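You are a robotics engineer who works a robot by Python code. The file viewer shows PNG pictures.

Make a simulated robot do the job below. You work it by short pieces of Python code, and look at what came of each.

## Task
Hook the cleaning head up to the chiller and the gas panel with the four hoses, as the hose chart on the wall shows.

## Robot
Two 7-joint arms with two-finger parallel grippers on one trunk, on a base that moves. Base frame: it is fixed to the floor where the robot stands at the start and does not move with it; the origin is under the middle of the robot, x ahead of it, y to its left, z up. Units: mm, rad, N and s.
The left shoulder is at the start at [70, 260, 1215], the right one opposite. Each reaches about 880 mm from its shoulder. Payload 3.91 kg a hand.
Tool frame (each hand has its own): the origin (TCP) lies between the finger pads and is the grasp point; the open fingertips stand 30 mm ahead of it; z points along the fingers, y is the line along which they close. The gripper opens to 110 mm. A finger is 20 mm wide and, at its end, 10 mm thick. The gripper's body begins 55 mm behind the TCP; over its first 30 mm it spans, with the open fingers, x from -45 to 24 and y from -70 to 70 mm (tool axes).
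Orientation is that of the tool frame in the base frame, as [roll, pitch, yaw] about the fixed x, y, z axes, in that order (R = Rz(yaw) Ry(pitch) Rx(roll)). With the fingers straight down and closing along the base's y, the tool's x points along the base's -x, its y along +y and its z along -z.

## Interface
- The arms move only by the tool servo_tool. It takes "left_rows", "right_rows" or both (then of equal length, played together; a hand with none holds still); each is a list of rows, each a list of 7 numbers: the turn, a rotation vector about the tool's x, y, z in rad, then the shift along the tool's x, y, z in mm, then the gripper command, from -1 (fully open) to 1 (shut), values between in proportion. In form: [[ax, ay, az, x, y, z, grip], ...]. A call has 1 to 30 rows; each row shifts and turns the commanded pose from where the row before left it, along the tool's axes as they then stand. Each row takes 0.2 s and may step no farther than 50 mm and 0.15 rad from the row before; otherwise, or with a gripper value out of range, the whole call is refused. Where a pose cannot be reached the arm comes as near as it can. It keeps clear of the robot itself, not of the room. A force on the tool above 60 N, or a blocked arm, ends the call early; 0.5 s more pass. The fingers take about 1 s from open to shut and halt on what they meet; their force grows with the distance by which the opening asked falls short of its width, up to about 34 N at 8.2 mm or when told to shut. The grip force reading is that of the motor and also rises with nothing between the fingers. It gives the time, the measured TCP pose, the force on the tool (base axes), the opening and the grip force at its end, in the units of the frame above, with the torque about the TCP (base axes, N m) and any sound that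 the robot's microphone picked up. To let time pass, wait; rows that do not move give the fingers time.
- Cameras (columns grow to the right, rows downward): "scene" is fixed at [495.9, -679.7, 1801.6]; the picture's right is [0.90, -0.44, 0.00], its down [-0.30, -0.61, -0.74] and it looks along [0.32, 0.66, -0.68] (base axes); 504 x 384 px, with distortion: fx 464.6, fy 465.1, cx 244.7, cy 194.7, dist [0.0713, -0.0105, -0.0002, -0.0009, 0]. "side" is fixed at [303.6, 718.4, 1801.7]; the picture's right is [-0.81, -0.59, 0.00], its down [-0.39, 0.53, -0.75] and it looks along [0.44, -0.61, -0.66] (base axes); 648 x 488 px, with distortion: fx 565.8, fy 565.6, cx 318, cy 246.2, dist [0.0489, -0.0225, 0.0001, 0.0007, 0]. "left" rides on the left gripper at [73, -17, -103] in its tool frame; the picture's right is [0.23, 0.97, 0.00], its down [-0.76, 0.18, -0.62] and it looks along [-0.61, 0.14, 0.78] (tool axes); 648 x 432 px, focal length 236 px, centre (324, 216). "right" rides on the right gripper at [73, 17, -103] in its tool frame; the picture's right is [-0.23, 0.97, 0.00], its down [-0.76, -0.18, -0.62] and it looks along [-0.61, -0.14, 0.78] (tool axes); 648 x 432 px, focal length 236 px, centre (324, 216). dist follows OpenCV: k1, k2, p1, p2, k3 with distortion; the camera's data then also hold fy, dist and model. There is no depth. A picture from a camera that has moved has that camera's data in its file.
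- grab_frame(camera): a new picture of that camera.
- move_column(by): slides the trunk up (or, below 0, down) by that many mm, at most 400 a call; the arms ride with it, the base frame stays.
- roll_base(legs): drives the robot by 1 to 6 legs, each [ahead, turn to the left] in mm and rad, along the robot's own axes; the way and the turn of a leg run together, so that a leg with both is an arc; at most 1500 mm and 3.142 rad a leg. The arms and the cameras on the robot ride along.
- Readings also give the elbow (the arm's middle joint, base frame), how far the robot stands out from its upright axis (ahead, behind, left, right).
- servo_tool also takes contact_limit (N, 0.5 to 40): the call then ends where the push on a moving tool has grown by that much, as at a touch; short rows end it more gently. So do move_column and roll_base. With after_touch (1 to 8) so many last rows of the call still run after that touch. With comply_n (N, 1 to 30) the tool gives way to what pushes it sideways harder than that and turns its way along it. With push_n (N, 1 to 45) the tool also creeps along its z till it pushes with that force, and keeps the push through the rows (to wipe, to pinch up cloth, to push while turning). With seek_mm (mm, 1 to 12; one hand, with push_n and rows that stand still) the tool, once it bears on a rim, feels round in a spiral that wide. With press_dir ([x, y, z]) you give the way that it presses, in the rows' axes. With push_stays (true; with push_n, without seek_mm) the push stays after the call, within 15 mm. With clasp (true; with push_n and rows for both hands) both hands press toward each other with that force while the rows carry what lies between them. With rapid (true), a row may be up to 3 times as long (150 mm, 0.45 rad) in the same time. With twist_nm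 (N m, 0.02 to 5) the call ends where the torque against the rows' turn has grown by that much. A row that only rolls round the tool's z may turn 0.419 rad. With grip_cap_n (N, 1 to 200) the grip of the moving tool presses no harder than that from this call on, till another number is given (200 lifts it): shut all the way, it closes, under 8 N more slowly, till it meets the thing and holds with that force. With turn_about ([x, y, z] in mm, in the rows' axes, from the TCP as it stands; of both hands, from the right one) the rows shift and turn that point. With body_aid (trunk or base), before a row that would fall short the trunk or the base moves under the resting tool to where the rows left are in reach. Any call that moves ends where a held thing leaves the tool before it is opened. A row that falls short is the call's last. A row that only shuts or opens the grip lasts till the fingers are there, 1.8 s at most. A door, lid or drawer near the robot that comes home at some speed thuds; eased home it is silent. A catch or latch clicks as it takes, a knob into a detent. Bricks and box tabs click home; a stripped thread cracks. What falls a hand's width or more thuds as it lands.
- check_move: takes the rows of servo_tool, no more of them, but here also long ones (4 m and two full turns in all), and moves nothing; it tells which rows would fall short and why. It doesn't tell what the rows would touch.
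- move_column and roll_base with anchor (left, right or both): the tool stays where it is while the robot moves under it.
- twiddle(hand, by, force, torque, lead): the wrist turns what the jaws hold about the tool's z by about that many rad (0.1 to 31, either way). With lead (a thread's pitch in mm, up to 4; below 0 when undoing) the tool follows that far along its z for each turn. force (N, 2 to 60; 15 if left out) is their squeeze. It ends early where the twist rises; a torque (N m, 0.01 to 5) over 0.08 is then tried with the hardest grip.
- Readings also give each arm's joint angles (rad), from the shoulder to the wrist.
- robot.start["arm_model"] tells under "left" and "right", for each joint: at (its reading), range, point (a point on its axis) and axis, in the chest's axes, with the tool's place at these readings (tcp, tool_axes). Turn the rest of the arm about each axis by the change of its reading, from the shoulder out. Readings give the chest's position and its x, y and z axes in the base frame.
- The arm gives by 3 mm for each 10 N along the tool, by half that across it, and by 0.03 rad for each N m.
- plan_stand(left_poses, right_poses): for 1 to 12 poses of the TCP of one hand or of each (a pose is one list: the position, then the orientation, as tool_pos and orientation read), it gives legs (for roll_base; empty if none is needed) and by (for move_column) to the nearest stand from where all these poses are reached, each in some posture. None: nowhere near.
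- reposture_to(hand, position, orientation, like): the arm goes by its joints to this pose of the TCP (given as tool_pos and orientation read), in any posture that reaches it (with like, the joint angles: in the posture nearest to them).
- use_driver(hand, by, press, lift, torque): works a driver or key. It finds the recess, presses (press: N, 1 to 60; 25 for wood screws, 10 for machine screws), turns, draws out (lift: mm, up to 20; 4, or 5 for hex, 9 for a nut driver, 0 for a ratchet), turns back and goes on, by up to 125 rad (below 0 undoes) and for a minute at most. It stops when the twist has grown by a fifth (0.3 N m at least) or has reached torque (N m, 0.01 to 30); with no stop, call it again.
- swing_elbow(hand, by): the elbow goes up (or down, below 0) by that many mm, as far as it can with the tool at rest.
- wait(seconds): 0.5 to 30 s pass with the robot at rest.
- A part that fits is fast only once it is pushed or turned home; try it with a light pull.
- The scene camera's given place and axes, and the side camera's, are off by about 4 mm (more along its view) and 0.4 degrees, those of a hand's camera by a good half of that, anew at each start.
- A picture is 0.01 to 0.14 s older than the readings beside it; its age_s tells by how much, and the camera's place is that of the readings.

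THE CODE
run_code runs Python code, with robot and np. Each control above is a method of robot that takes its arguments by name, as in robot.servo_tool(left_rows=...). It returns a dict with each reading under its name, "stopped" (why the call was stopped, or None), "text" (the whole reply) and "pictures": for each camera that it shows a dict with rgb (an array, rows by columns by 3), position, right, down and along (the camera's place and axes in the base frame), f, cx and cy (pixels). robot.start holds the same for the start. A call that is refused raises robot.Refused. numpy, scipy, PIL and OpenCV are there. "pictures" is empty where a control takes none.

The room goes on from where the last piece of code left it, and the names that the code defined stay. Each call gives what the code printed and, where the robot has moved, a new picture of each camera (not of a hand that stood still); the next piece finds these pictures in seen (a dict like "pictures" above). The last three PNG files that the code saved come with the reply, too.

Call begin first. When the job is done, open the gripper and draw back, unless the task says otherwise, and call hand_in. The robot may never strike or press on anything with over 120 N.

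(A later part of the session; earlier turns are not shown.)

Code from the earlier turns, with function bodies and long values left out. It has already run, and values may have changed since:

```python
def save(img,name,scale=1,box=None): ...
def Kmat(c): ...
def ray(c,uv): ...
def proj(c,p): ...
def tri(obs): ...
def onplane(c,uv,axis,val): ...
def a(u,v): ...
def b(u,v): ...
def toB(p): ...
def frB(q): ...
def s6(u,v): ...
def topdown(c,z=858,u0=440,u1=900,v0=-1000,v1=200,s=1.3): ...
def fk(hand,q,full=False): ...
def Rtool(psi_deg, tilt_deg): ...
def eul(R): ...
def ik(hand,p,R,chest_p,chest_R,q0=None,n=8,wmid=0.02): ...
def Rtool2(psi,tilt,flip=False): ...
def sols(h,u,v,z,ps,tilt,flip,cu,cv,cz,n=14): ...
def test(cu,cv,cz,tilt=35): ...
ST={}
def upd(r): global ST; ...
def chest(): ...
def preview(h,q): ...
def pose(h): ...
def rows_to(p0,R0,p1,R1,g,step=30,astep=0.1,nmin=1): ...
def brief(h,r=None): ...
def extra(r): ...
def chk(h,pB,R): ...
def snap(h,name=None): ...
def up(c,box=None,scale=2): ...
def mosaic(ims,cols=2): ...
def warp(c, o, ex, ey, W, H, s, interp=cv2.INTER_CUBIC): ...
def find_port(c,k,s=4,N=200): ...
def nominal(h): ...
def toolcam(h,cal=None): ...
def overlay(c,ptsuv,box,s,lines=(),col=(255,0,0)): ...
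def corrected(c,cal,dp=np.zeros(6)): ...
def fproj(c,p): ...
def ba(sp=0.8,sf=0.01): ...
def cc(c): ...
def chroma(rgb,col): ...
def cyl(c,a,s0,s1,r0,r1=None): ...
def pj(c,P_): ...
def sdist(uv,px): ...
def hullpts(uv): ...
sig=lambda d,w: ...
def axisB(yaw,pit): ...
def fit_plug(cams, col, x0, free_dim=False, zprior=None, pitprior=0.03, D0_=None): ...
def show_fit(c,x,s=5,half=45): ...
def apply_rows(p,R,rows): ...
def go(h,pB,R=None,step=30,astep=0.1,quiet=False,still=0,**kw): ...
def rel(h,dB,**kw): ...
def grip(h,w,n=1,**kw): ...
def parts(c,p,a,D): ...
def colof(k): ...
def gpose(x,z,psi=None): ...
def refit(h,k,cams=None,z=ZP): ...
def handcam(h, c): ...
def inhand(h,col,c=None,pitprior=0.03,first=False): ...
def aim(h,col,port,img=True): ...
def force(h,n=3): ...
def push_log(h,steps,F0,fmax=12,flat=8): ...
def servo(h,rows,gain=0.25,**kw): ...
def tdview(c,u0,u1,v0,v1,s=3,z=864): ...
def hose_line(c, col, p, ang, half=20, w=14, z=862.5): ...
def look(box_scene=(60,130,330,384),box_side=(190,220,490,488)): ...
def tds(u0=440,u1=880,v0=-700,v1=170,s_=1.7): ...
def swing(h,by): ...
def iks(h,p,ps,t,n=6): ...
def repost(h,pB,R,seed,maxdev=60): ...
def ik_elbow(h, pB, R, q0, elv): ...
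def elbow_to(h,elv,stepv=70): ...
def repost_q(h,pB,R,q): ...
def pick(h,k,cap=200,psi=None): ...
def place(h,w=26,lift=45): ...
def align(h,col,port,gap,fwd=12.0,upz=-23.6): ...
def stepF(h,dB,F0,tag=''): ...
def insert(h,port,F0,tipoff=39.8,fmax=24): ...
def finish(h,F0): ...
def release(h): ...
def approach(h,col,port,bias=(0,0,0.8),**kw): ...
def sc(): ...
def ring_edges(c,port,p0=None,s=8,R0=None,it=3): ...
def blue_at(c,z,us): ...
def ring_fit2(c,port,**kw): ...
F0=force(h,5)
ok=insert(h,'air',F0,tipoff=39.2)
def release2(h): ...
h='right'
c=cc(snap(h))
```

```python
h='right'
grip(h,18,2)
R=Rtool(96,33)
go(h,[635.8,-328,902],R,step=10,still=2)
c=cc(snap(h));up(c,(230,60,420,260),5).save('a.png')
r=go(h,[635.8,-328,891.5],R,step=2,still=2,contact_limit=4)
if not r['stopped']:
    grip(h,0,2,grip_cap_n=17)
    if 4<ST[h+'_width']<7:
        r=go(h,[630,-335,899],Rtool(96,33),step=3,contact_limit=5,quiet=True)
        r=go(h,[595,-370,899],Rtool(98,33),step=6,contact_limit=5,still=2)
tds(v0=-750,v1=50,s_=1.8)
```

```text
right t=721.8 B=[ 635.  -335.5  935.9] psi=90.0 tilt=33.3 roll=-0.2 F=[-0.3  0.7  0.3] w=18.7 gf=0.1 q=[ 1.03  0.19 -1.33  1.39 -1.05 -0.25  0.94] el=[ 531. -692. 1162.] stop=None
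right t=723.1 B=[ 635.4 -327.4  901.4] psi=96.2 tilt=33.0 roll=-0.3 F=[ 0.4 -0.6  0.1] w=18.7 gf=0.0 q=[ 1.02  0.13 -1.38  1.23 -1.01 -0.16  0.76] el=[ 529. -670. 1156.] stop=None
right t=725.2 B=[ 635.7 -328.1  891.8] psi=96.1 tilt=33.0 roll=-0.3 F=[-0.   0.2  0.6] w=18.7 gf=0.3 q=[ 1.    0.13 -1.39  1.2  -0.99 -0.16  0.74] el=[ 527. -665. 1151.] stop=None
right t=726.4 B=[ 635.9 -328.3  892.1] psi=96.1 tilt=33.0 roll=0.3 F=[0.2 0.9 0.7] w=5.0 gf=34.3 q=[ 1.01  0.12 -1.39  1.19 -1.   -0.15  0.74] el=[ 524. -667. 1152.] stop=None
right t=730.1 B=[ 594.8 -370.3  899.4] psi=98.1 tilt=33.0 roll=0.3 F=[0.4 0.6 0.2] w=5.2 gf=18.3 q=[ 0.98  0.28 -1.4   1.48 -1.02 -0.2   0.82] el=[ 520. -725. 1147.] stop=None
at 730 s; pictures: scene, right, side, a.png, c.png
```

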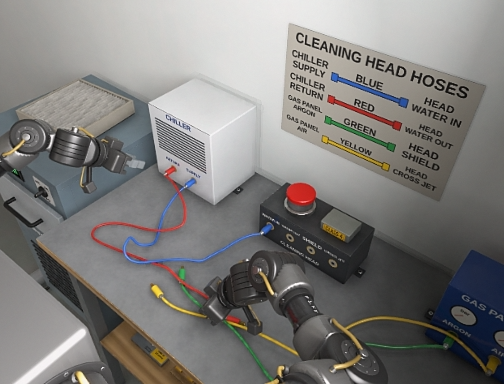

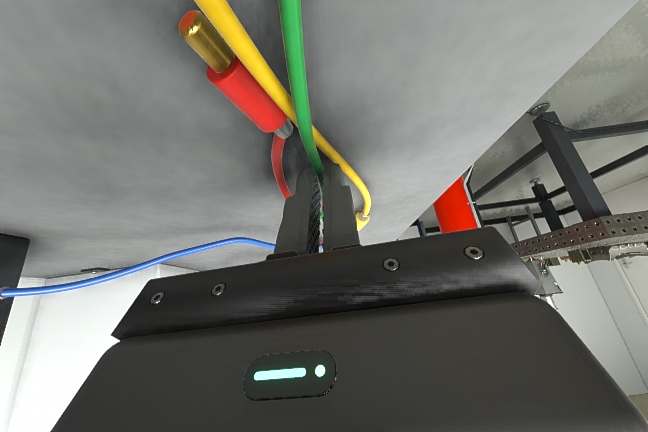

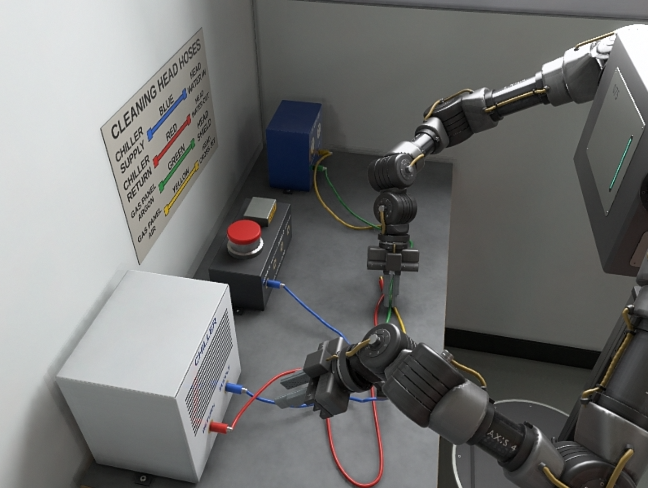

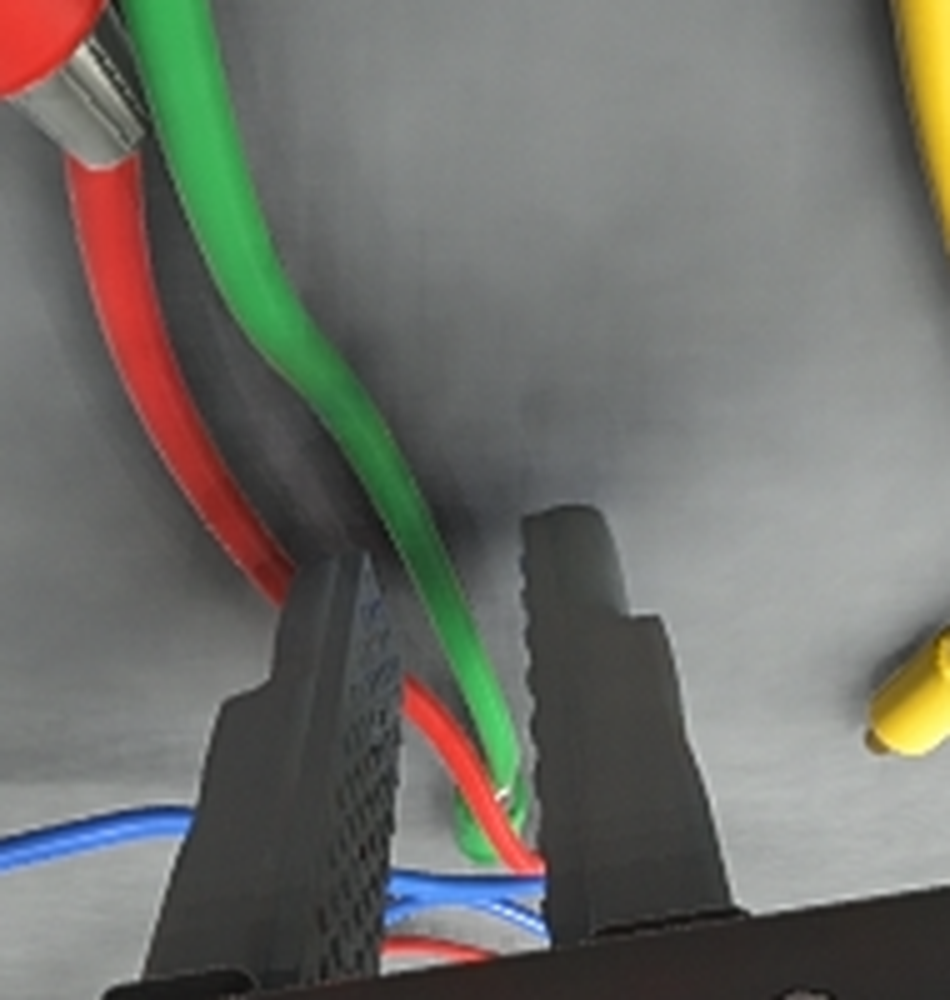

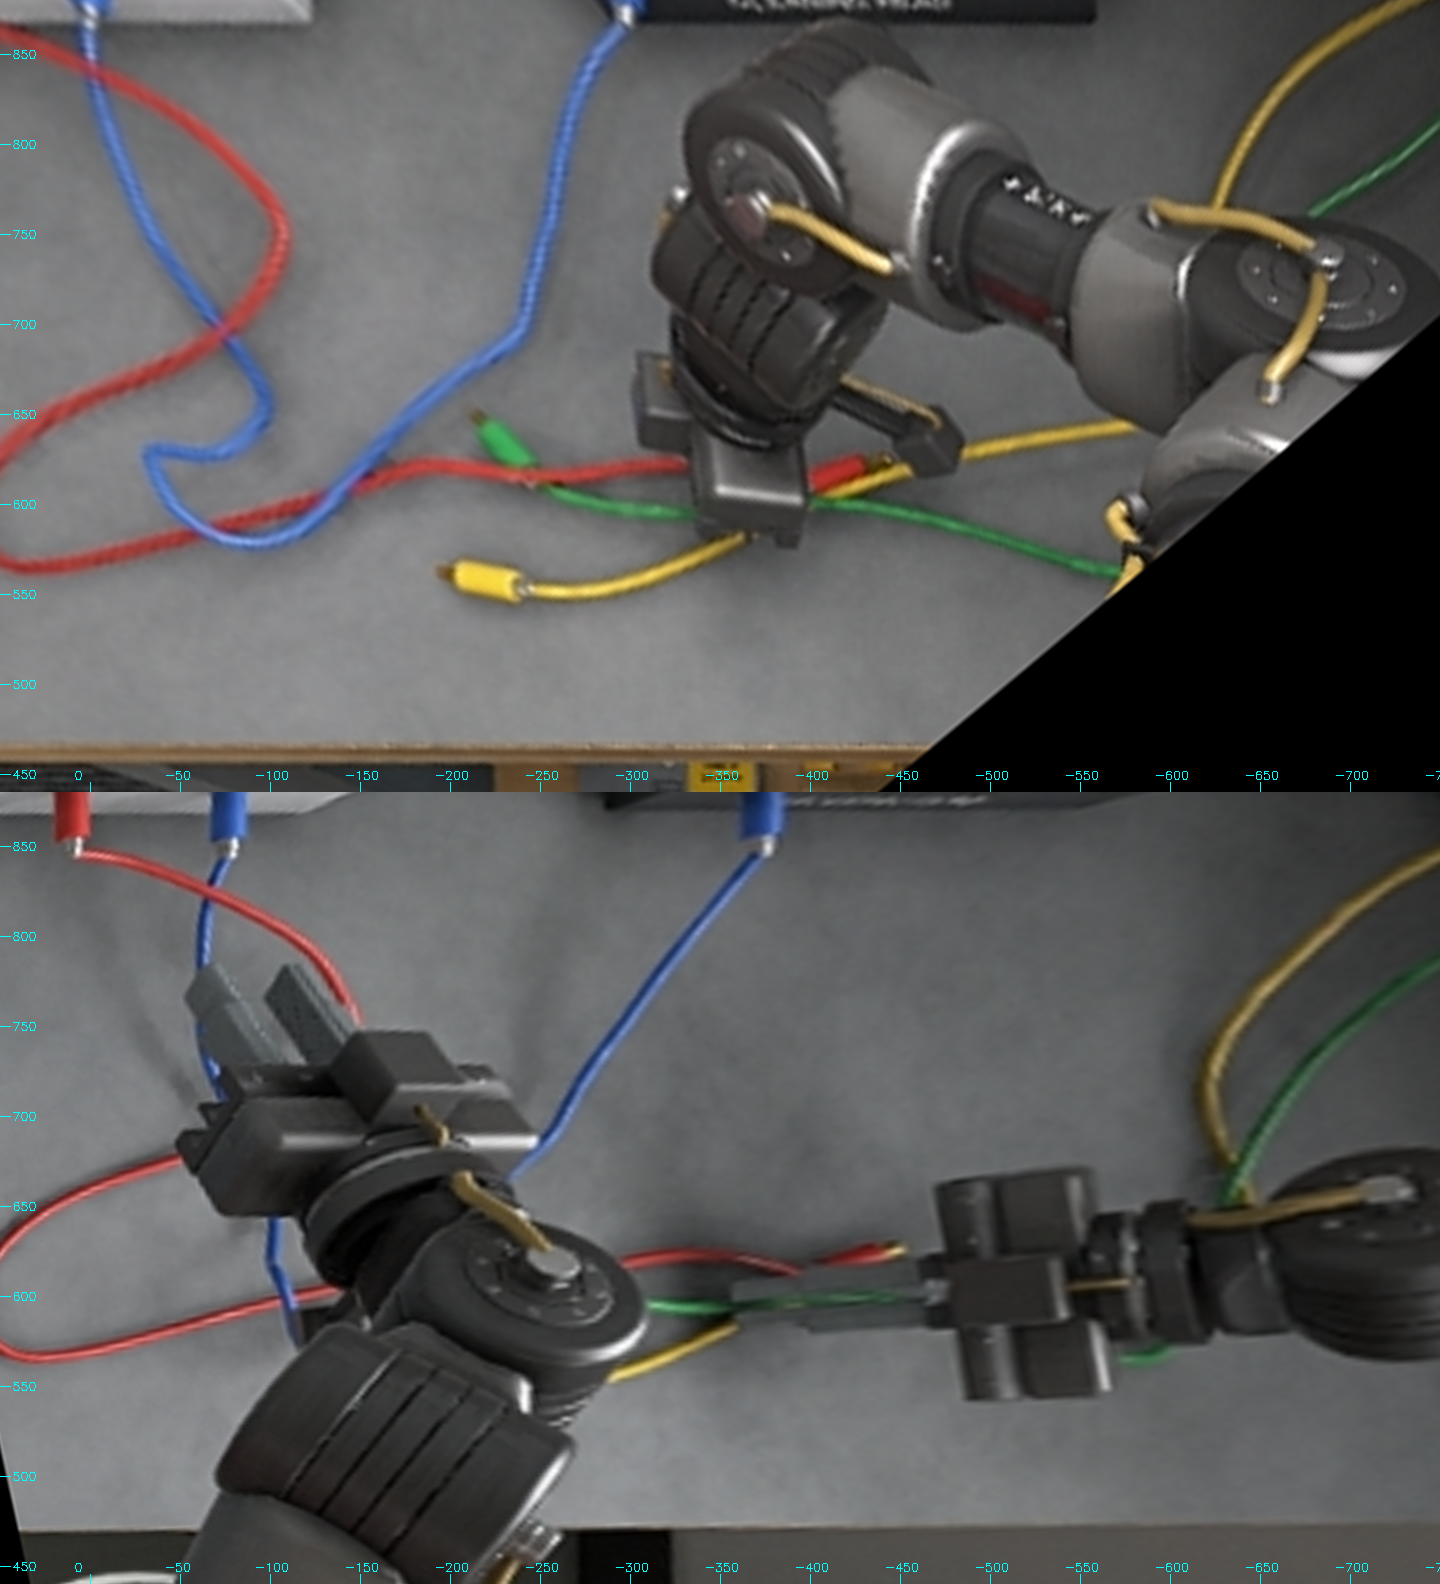

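```python
h='right'
go(h,[592,-366,896],step=2,contact_limit=4,still=1)
grip(h,15,2)
rel(h,[0,0,50],step=10,still=2)
c=cc(snap(h));tdview(c,520,720,-460,-140,4,862.5).save('b.png')
go(h,[640,-470,1000],Rtool(45,42),step=20,astep=0.08,quiet=True)
go(h,[680,-540,1015],Rtool(20,47),step=20,astep=0.08,still=1)
swing(h,-90)
go(h,[690,-660,1020],Rtool(10,47),step=20,still=1)
h='left'
iks(h,[622,-330,892],-85,33);iks(h,[720,-320,965],-30,33)
tds(v0=-750,v1=50,s_=1.8)
```

```text
right t=731.3 B=[ 591.9 -364.7  895.7] psi=98.0 tilt=32.9 roll=0.1 F=[0.7 0.  0.8] w=5.2 gf=18.3 q=[ 0.97  0.26 -1.4   1.47 -1.01 -0.21  0.82] el=[ 517. -719. 1145.] stop=None
right t=732.1 B=[ 590.9 -364.3  897.2] psi=98.0 tilt=32.9 roll=0.1 F=[2.1 0.  0.6] w=14.8 gf=0.1 q=[ 0.97  0.26 -1.4   1.47 -1.01 -0.21  0.82] el=[ 516. -718. 1144.] stop=None
right t=733.8 B=[ 592.5 -365.3  945.3] psi=98.0 tilt=32.9 roll=0.1 F=[ 0.1  0.1 -0.4] w=14.9 gf=0.1 q=[ 1.04  0.28 -1.35  1.59 -1.11 -0.21  0.95] el=[ 526. -727. 1167.] stop=None
right t=738.2 B=[ 680.1 -540.8 1014.6] psi=19.9 tilt=46.9 roll=-0.0 F=[ 0.3 -0.3  0.5] w=14.9 gf=0.1 q=[ 0.85  0.65 -1.11  2.05 -0.92 -1.05  1.89] el=[ 455. -859. 1152.] stop=None
right t=739.4 B=[ 678.5 -539.8 1014.3] psi=19.9 tilt=46.9 roll=-0.1 F=[-0.3  0.1 -0.1] w=14.9 gf=0.1 q=[ 0.52  0.45 -0.56  2.03 -1.18 -1.14  1.63] el=[ 401. -803. 1061.] stop=None
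right t=741.4 B=[ 690.8 -662.1 1019.2] psi=9.8 tilt=46.8 roll=-0.1 F=[-0.3  0.5  0.1] w=14.9 gf=0.0 q=[ 0.44  0.66 -0.4   2.05 -1.15 -1.03  1.68] el=[ 367. -876. 1084.] stop=None
left [622, -330, 892] -85 33 0.63 [ 1.03  0.46 -1.52  1.55 -0.84 -0.16  0.93] [ 494.   11. 1170.]
left [720, -320, 965] -30 33 0.51 [ 1.13  0.39 -1.43  1.6  -0.95 -0.68  1.9 ] [ 521.  -15. 1200.]
at 741 s; pictures: scene, right, side, b.png, c.png
```

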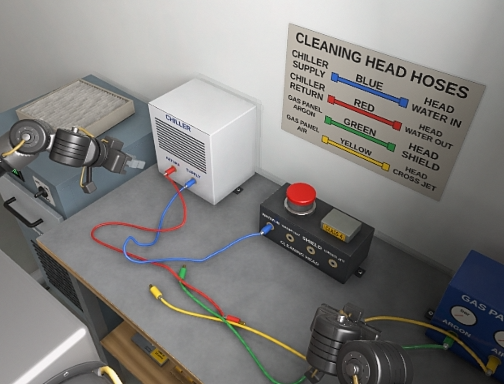

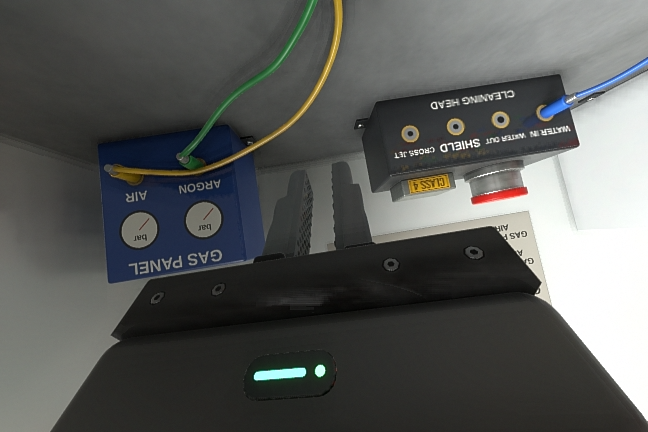

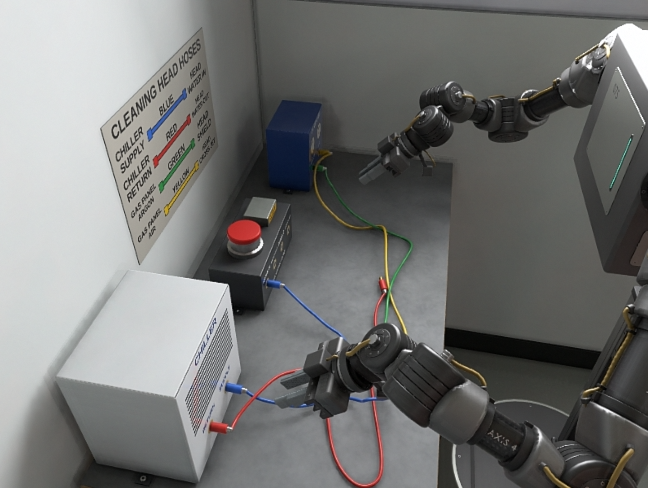

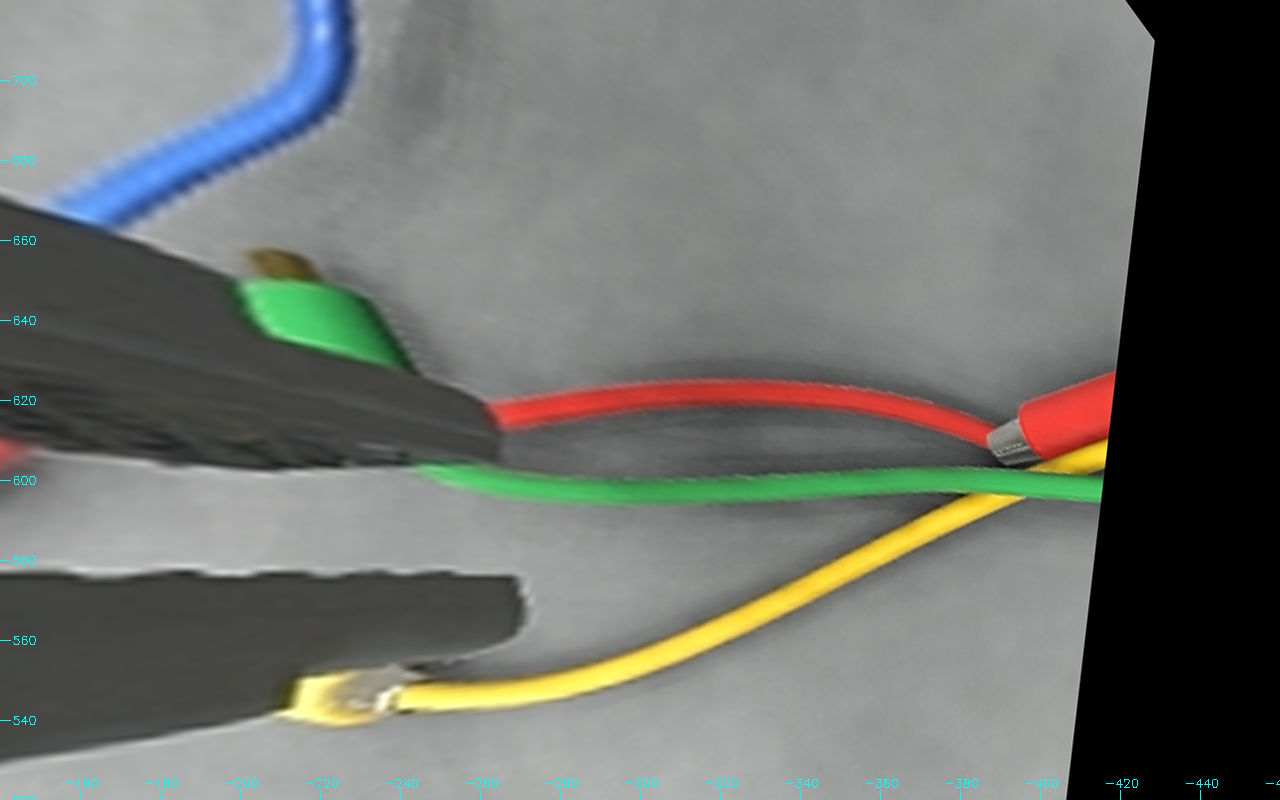

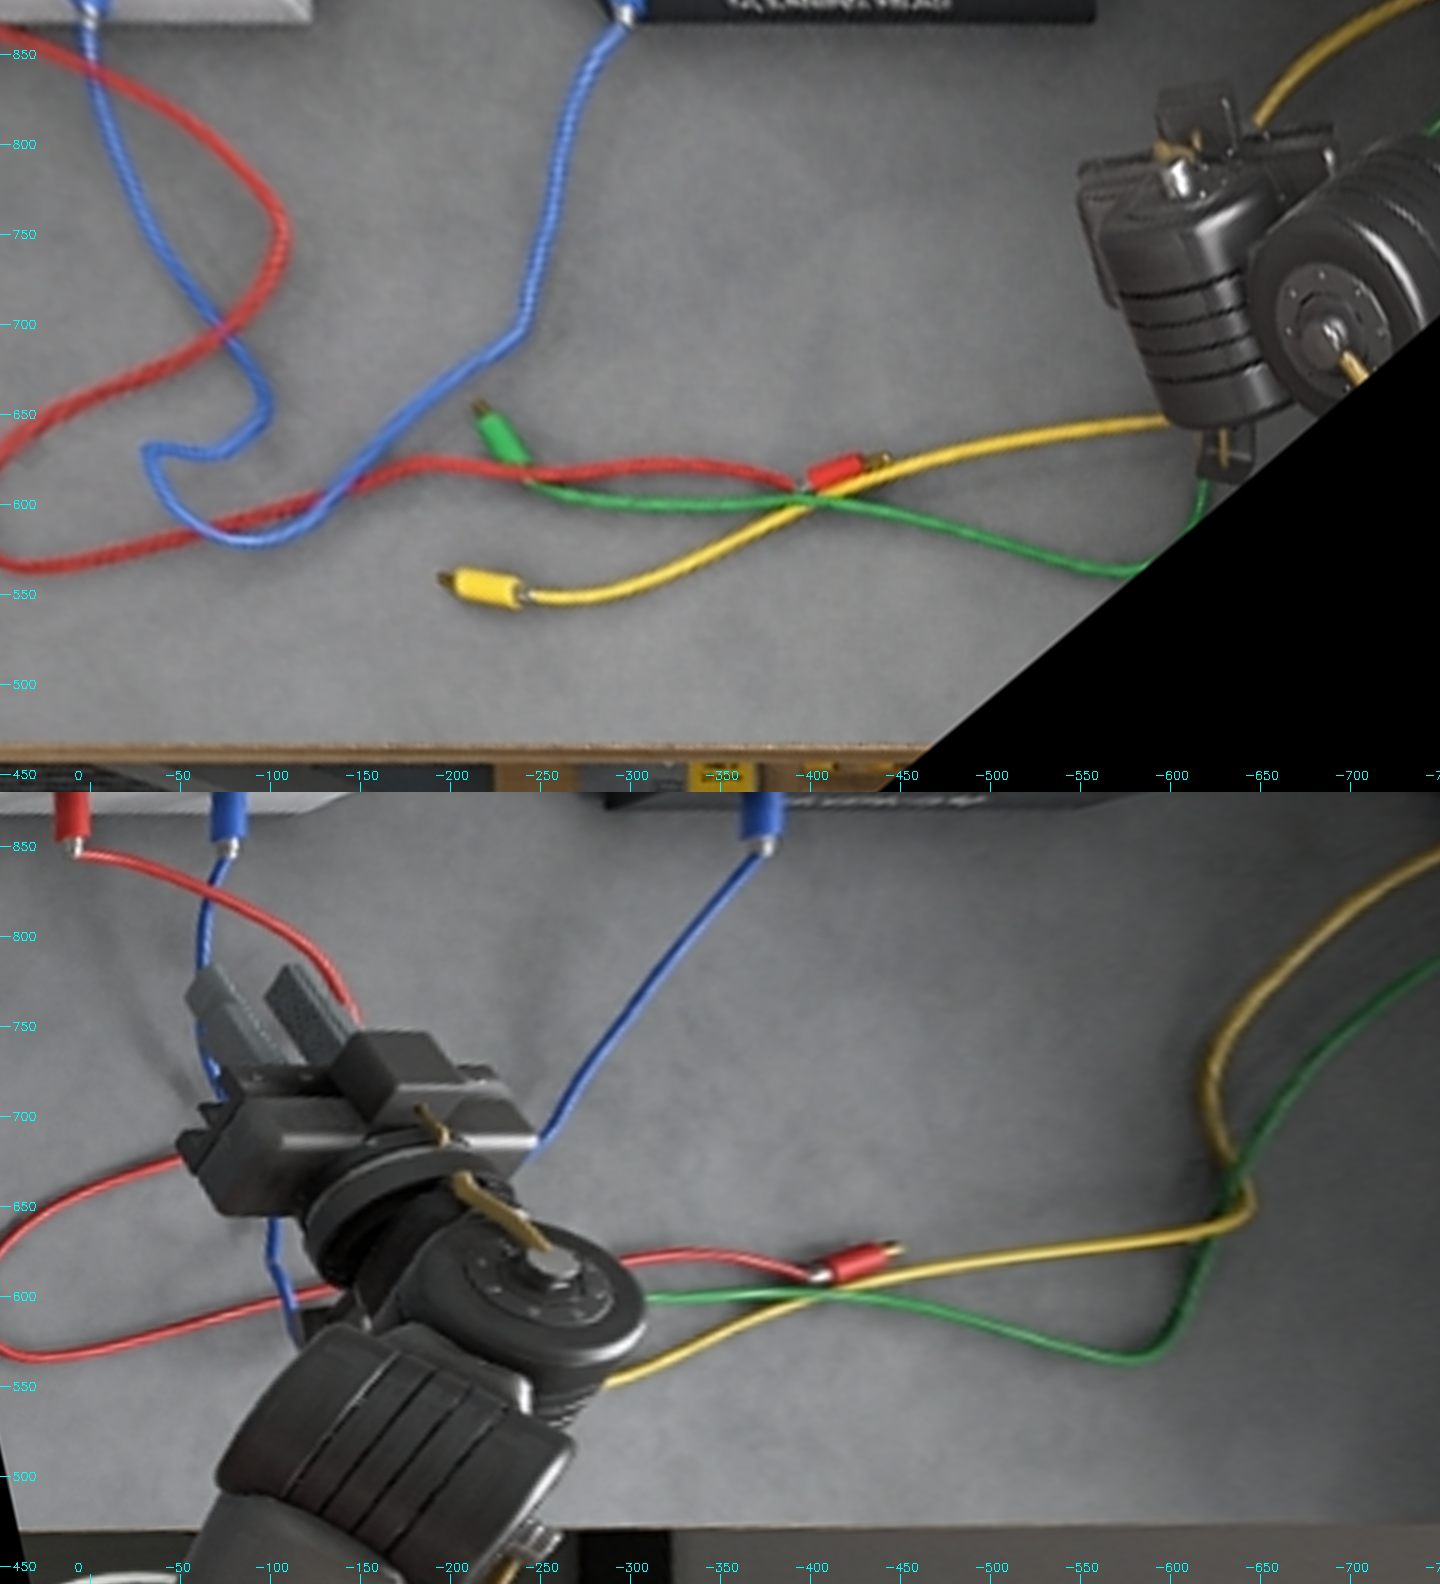

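```python
swing('right',-40)
h='left'
go(h,[690,-130,1020],Rtool(-25,42),step=25,astep=0.08,still=1)
swing(h,50)
go(h,[640,-270,970],Rtool(-70,35),step=20,astep=0.08,still=1)
grip(h,18,1)
go(h,[623,-305,930],Rtool(-92,33),step=12,astep=0.08,still=2)
c=cc(snap(h));tdview(c,540,720,-500,-240,4.5,862.5).save('b.png')
qr,ar=hose_line(c,'red',[621,-333],-92,half=14,w=12)
qg,ag=hose_line(c,'green',[598,-333],-90,half=14,w=12)
```

```text
right t=742.3 B=[ 690.4 -662.  1019.3] psi=9.9 tilt=46.8 roll=-0.0 F=[-0.1  0.8 -0.4] w=14.9 gf=0.1 q=[ 0.36  0.5  -0.16  2.04 -1.3  -1.08  1.56] el=[ 353. -829. 1046.] stop=None
left t=744.3 B=[ 690.1 -127.8 1019.5] psi=-25.0 tilt=42.2 roll=-0.0 F=[-0.2  0.1  0.6] w=26.8 gf=0.2 q=[ 0.56  0.69 -0.45  1.94 -1.24 -0.75  1.53] el=[ 374.   97. 1112.] stop=None
left t=745.4 B=[ 690.3 -128.  1019.6] psi=-25.0 tilt=42.2 roll=-0.0 F=[ 0.7 -0.1 -0.8] w=26.8 gf=0.0 q=[ 0.72  0.84 -0.78  1.96 -1.02 -0.68  1.62] el=[ 384.  135. 1162.] stop=None
left t=748.0 B=[ 639.9 -270.3  968.9] psi=-69.8 tilt=35.1 roll=0.2 F=[ 0.2  0.6 -0.1] w=26.8 gf=0.1 q=[ 0.84  0.58 -0.96  1.78 -1.2  -0.37  1.12] el=[ 447.   54. 1140.] stop=None
left t=748.8 B=[ 640.6 -271.1  970. ] psi=-69.8 tilt=34.9 roll=0.2 F=[-0.1  0.7  0.4] w=18.6 gf=0.1 q=[ 0.84  0.58 -0.96  1.77 -1.2  -0.36  1.12] el=[ 447.   54. 1140.] stop=None
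left t=750.4 B=[ 622.9 -305.5  930.2] psi=-92.1 tilt=32.8 roll=-0.0 F=[0.5 0.1 0. ] w=18.6 gf=0.0 q=[ 0.89  0.46 -1.07  1.56 -1.25 -0.21  0.74] el=[ 472.   13. 1138.] stop=None
hose [ 621.42  -333.015  862.5  ] -87.6 rows 1.0 width 6.2
hose [ 596.061 -333.     862.5  ] -88.2 rows 1.0 width 6.4
at 750 s; pictures: scene, left, side, b.png
```

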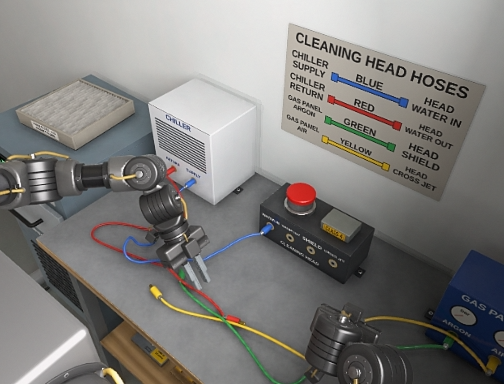

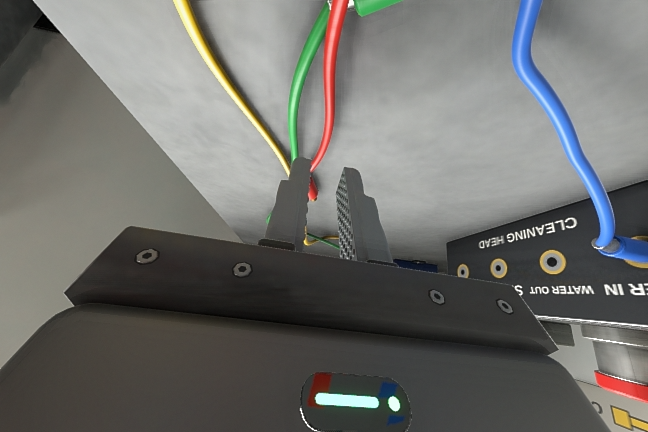

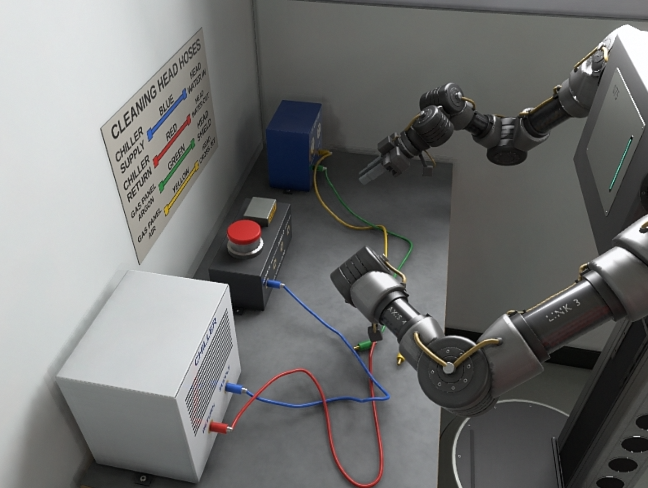

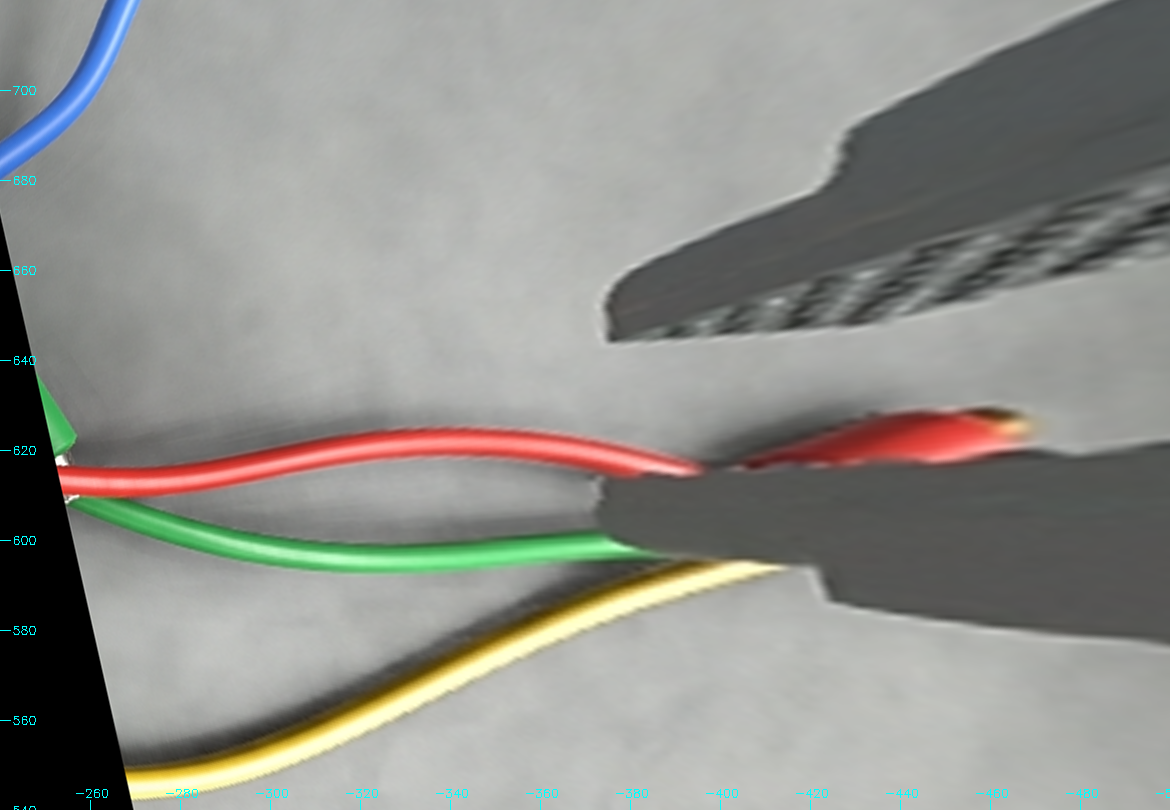

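```python
h='left'
R=Rtool(-90,33)
go(h,[622.5,-324,902],R,step=10,still=1,quiet=True)
r=go(h,[622.5,-324,892],R,step=2,still=2,contact_limit=4)
if not r['stopped']:
    grip(h,0,2,grip_cap_n=18)
    if 4<ST[h+'_width']<7:
        r=go(h,[626,-320,935],step=6,contact_limit=5,quiet=True)
        r=go(h,[660,-315,962],Rtool(-70,33),step=10,contact_limit=5,quiet=True)
        r=go(h,[715,-350,962],Rtool(-40,33),step=10,contact_limit=5,still=4)
tds(v0=-750,v1=120,s_=1.7)
```

```text
left t=753.3 B=[ 624.5 -323.8  891.1] psi=-89.7 tilt=32.9 roll=-0.1 F=[-0.7  0.3  0.2] w=18.5 gf=0.0 q=[ 0.84  0.41 -1.1   1.46 -1.16 -0.26  0.68] el=[ 468.   -7. 1117.] stop=None
left t=755.0 B=[ 624.4 -323.4  892.5] psi=-89.7 tilt=32.9 roll=-0.2 F=[ 0.2 -0.8 -0.5] w=5.3 gf=18.1 q=[ 0.84  0.41 -1.1   1.46 -1.16 -0.26  0.68] el=[ 467.   -3. 1117.] stop=None
left t=763.0 B=[ 714.  -350.3  961.8] psi=-40.1 tilt=33.2 roll=0.4 F=[ 0.7 -0.1 -0.9] w=5.3 gf=18.0 q=[ 0.88  0.28 -1.    1.54 -1.12 -0.79  1.49] el=[ 488.  -50. 1127.] stop=None
at 763 s; pictures: scene, left, side, c.png
```

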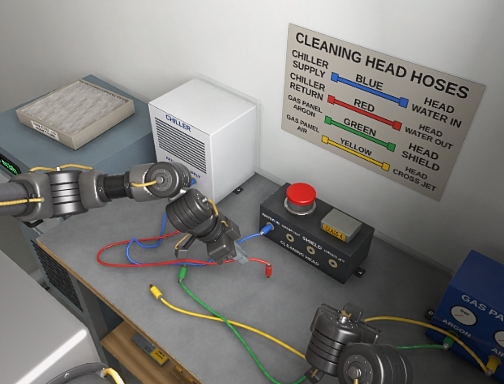

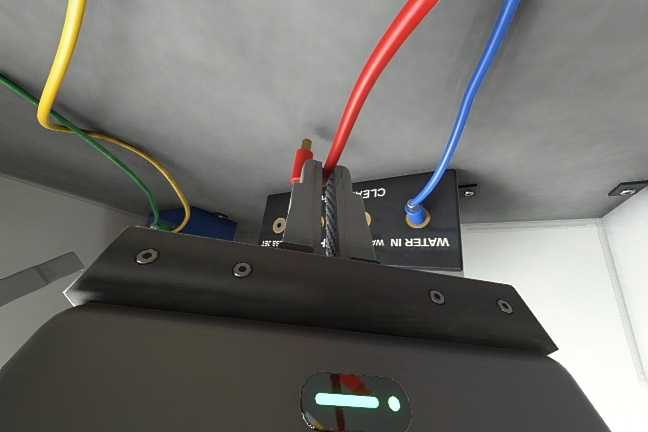

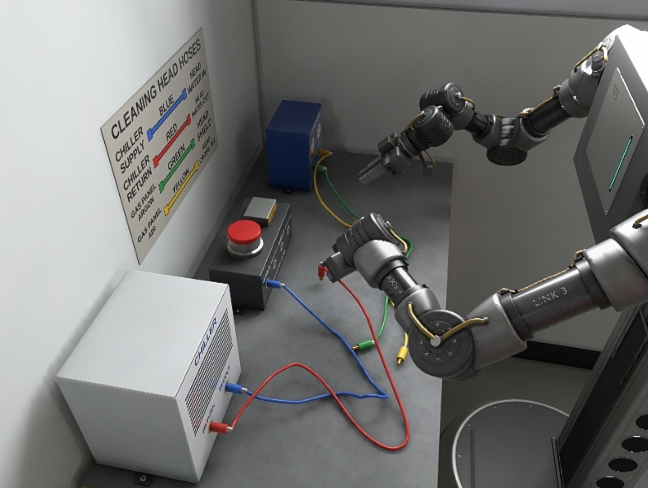

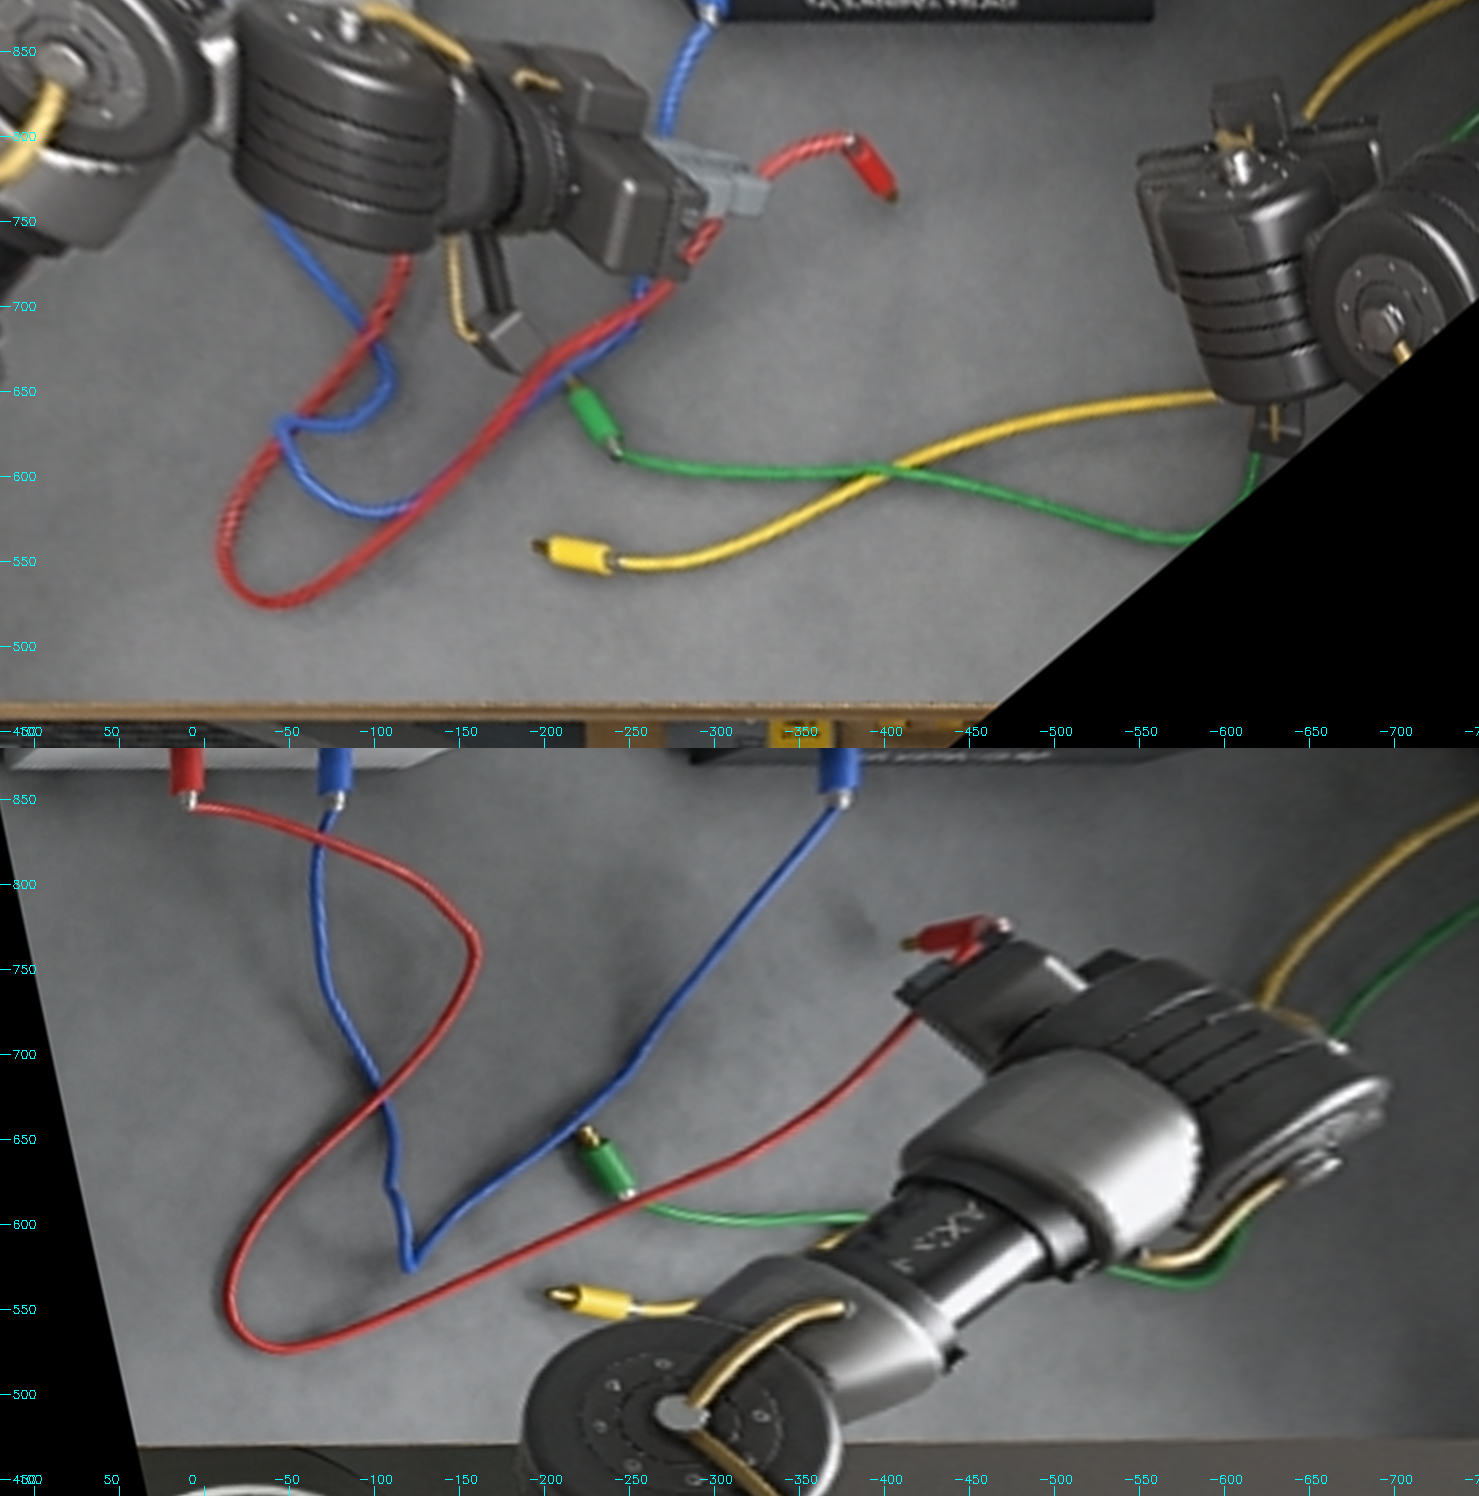

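```python
h='left'
R=Rtool(-72,33)
r=go(h,[762,-345,958],R,step=8,contact_limit=5,still=3)
r=go(h,[762,-345,938],R,step=4,contact_limit=5,still=2,quiet=True)
c=snap(h);up(c,(200,40,450,260),4).save('a.png')
fdir=axisB(np.radians(-30),0);p0=np.array([762,-345,938.])
for a in np.linspace(0,np.pi/2,7)[1:]:
    p=p0-fdir*56*np.sin(a);p[2]=938-(938-894)*(1-np.cos(a))
    r=go(h,p,R,step=6,quiet=True,contact_limit=5)
    if r['stopped']: break
brief(h)
grip(h,22,2);rel(h,[0,0,55],step=10,still=2)
c=cc(snap(h));tdview(c,620,860,-500,-240,4,866).save('b.png')
tds(v0=-750,v1=120,s_=1.7)
```

```text
left t=767.1 B=[ 758.3 -345.8  958.9] psi=-71.7 tilt=33.3 roll=-0.0 F=[ 0.3  0.3 -0.7] w=5.3 gf=18.0 q=[ 1.05  0.24 -1.06  1.07 -1.14 -0.26  0.81] el=[ 526.  -68. 1176.] stop=None
left t=775.0 B=[ 711.9 -316.   893.8] psi=-71.8 tilt=33.0 roll=-0.1 F=[-0.5  0.4  0.1] w=5.3 gf=17.9 q=[ 0.9   0.35 -1.1   1.23 -1.02 -0.28  0.78] el=[ 489.  -27. 1136.] stop=None
left t=775.9 B=[ 712.2 -315.7  894.1] psi=-72.1 tilt=33.0 roll=-0.1 F=[ 0.8  0.2 -0.9] w=22.3 gf=0.1 q=[ 0.91  0.34 -1.1   1.22 -1.03 -0.28  0.78] el=[ 489.  -27. 1133.] stop=None
left t=777.6 B=[ 714.6 -317.7  950.5] psi=-72.1 tilt=33.0 roll=-0.1 F=[ 0.  -0.2  0.3] w=22.3 gf=0.0 q=[ 0.97  0.37 -1.05  1.35 -1.16 -0.3   0.92] el=[ 498.  -18. 1155.] stop=None
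at 778 s; pictures: scene, left, side, a.png, b.png, c.png
```

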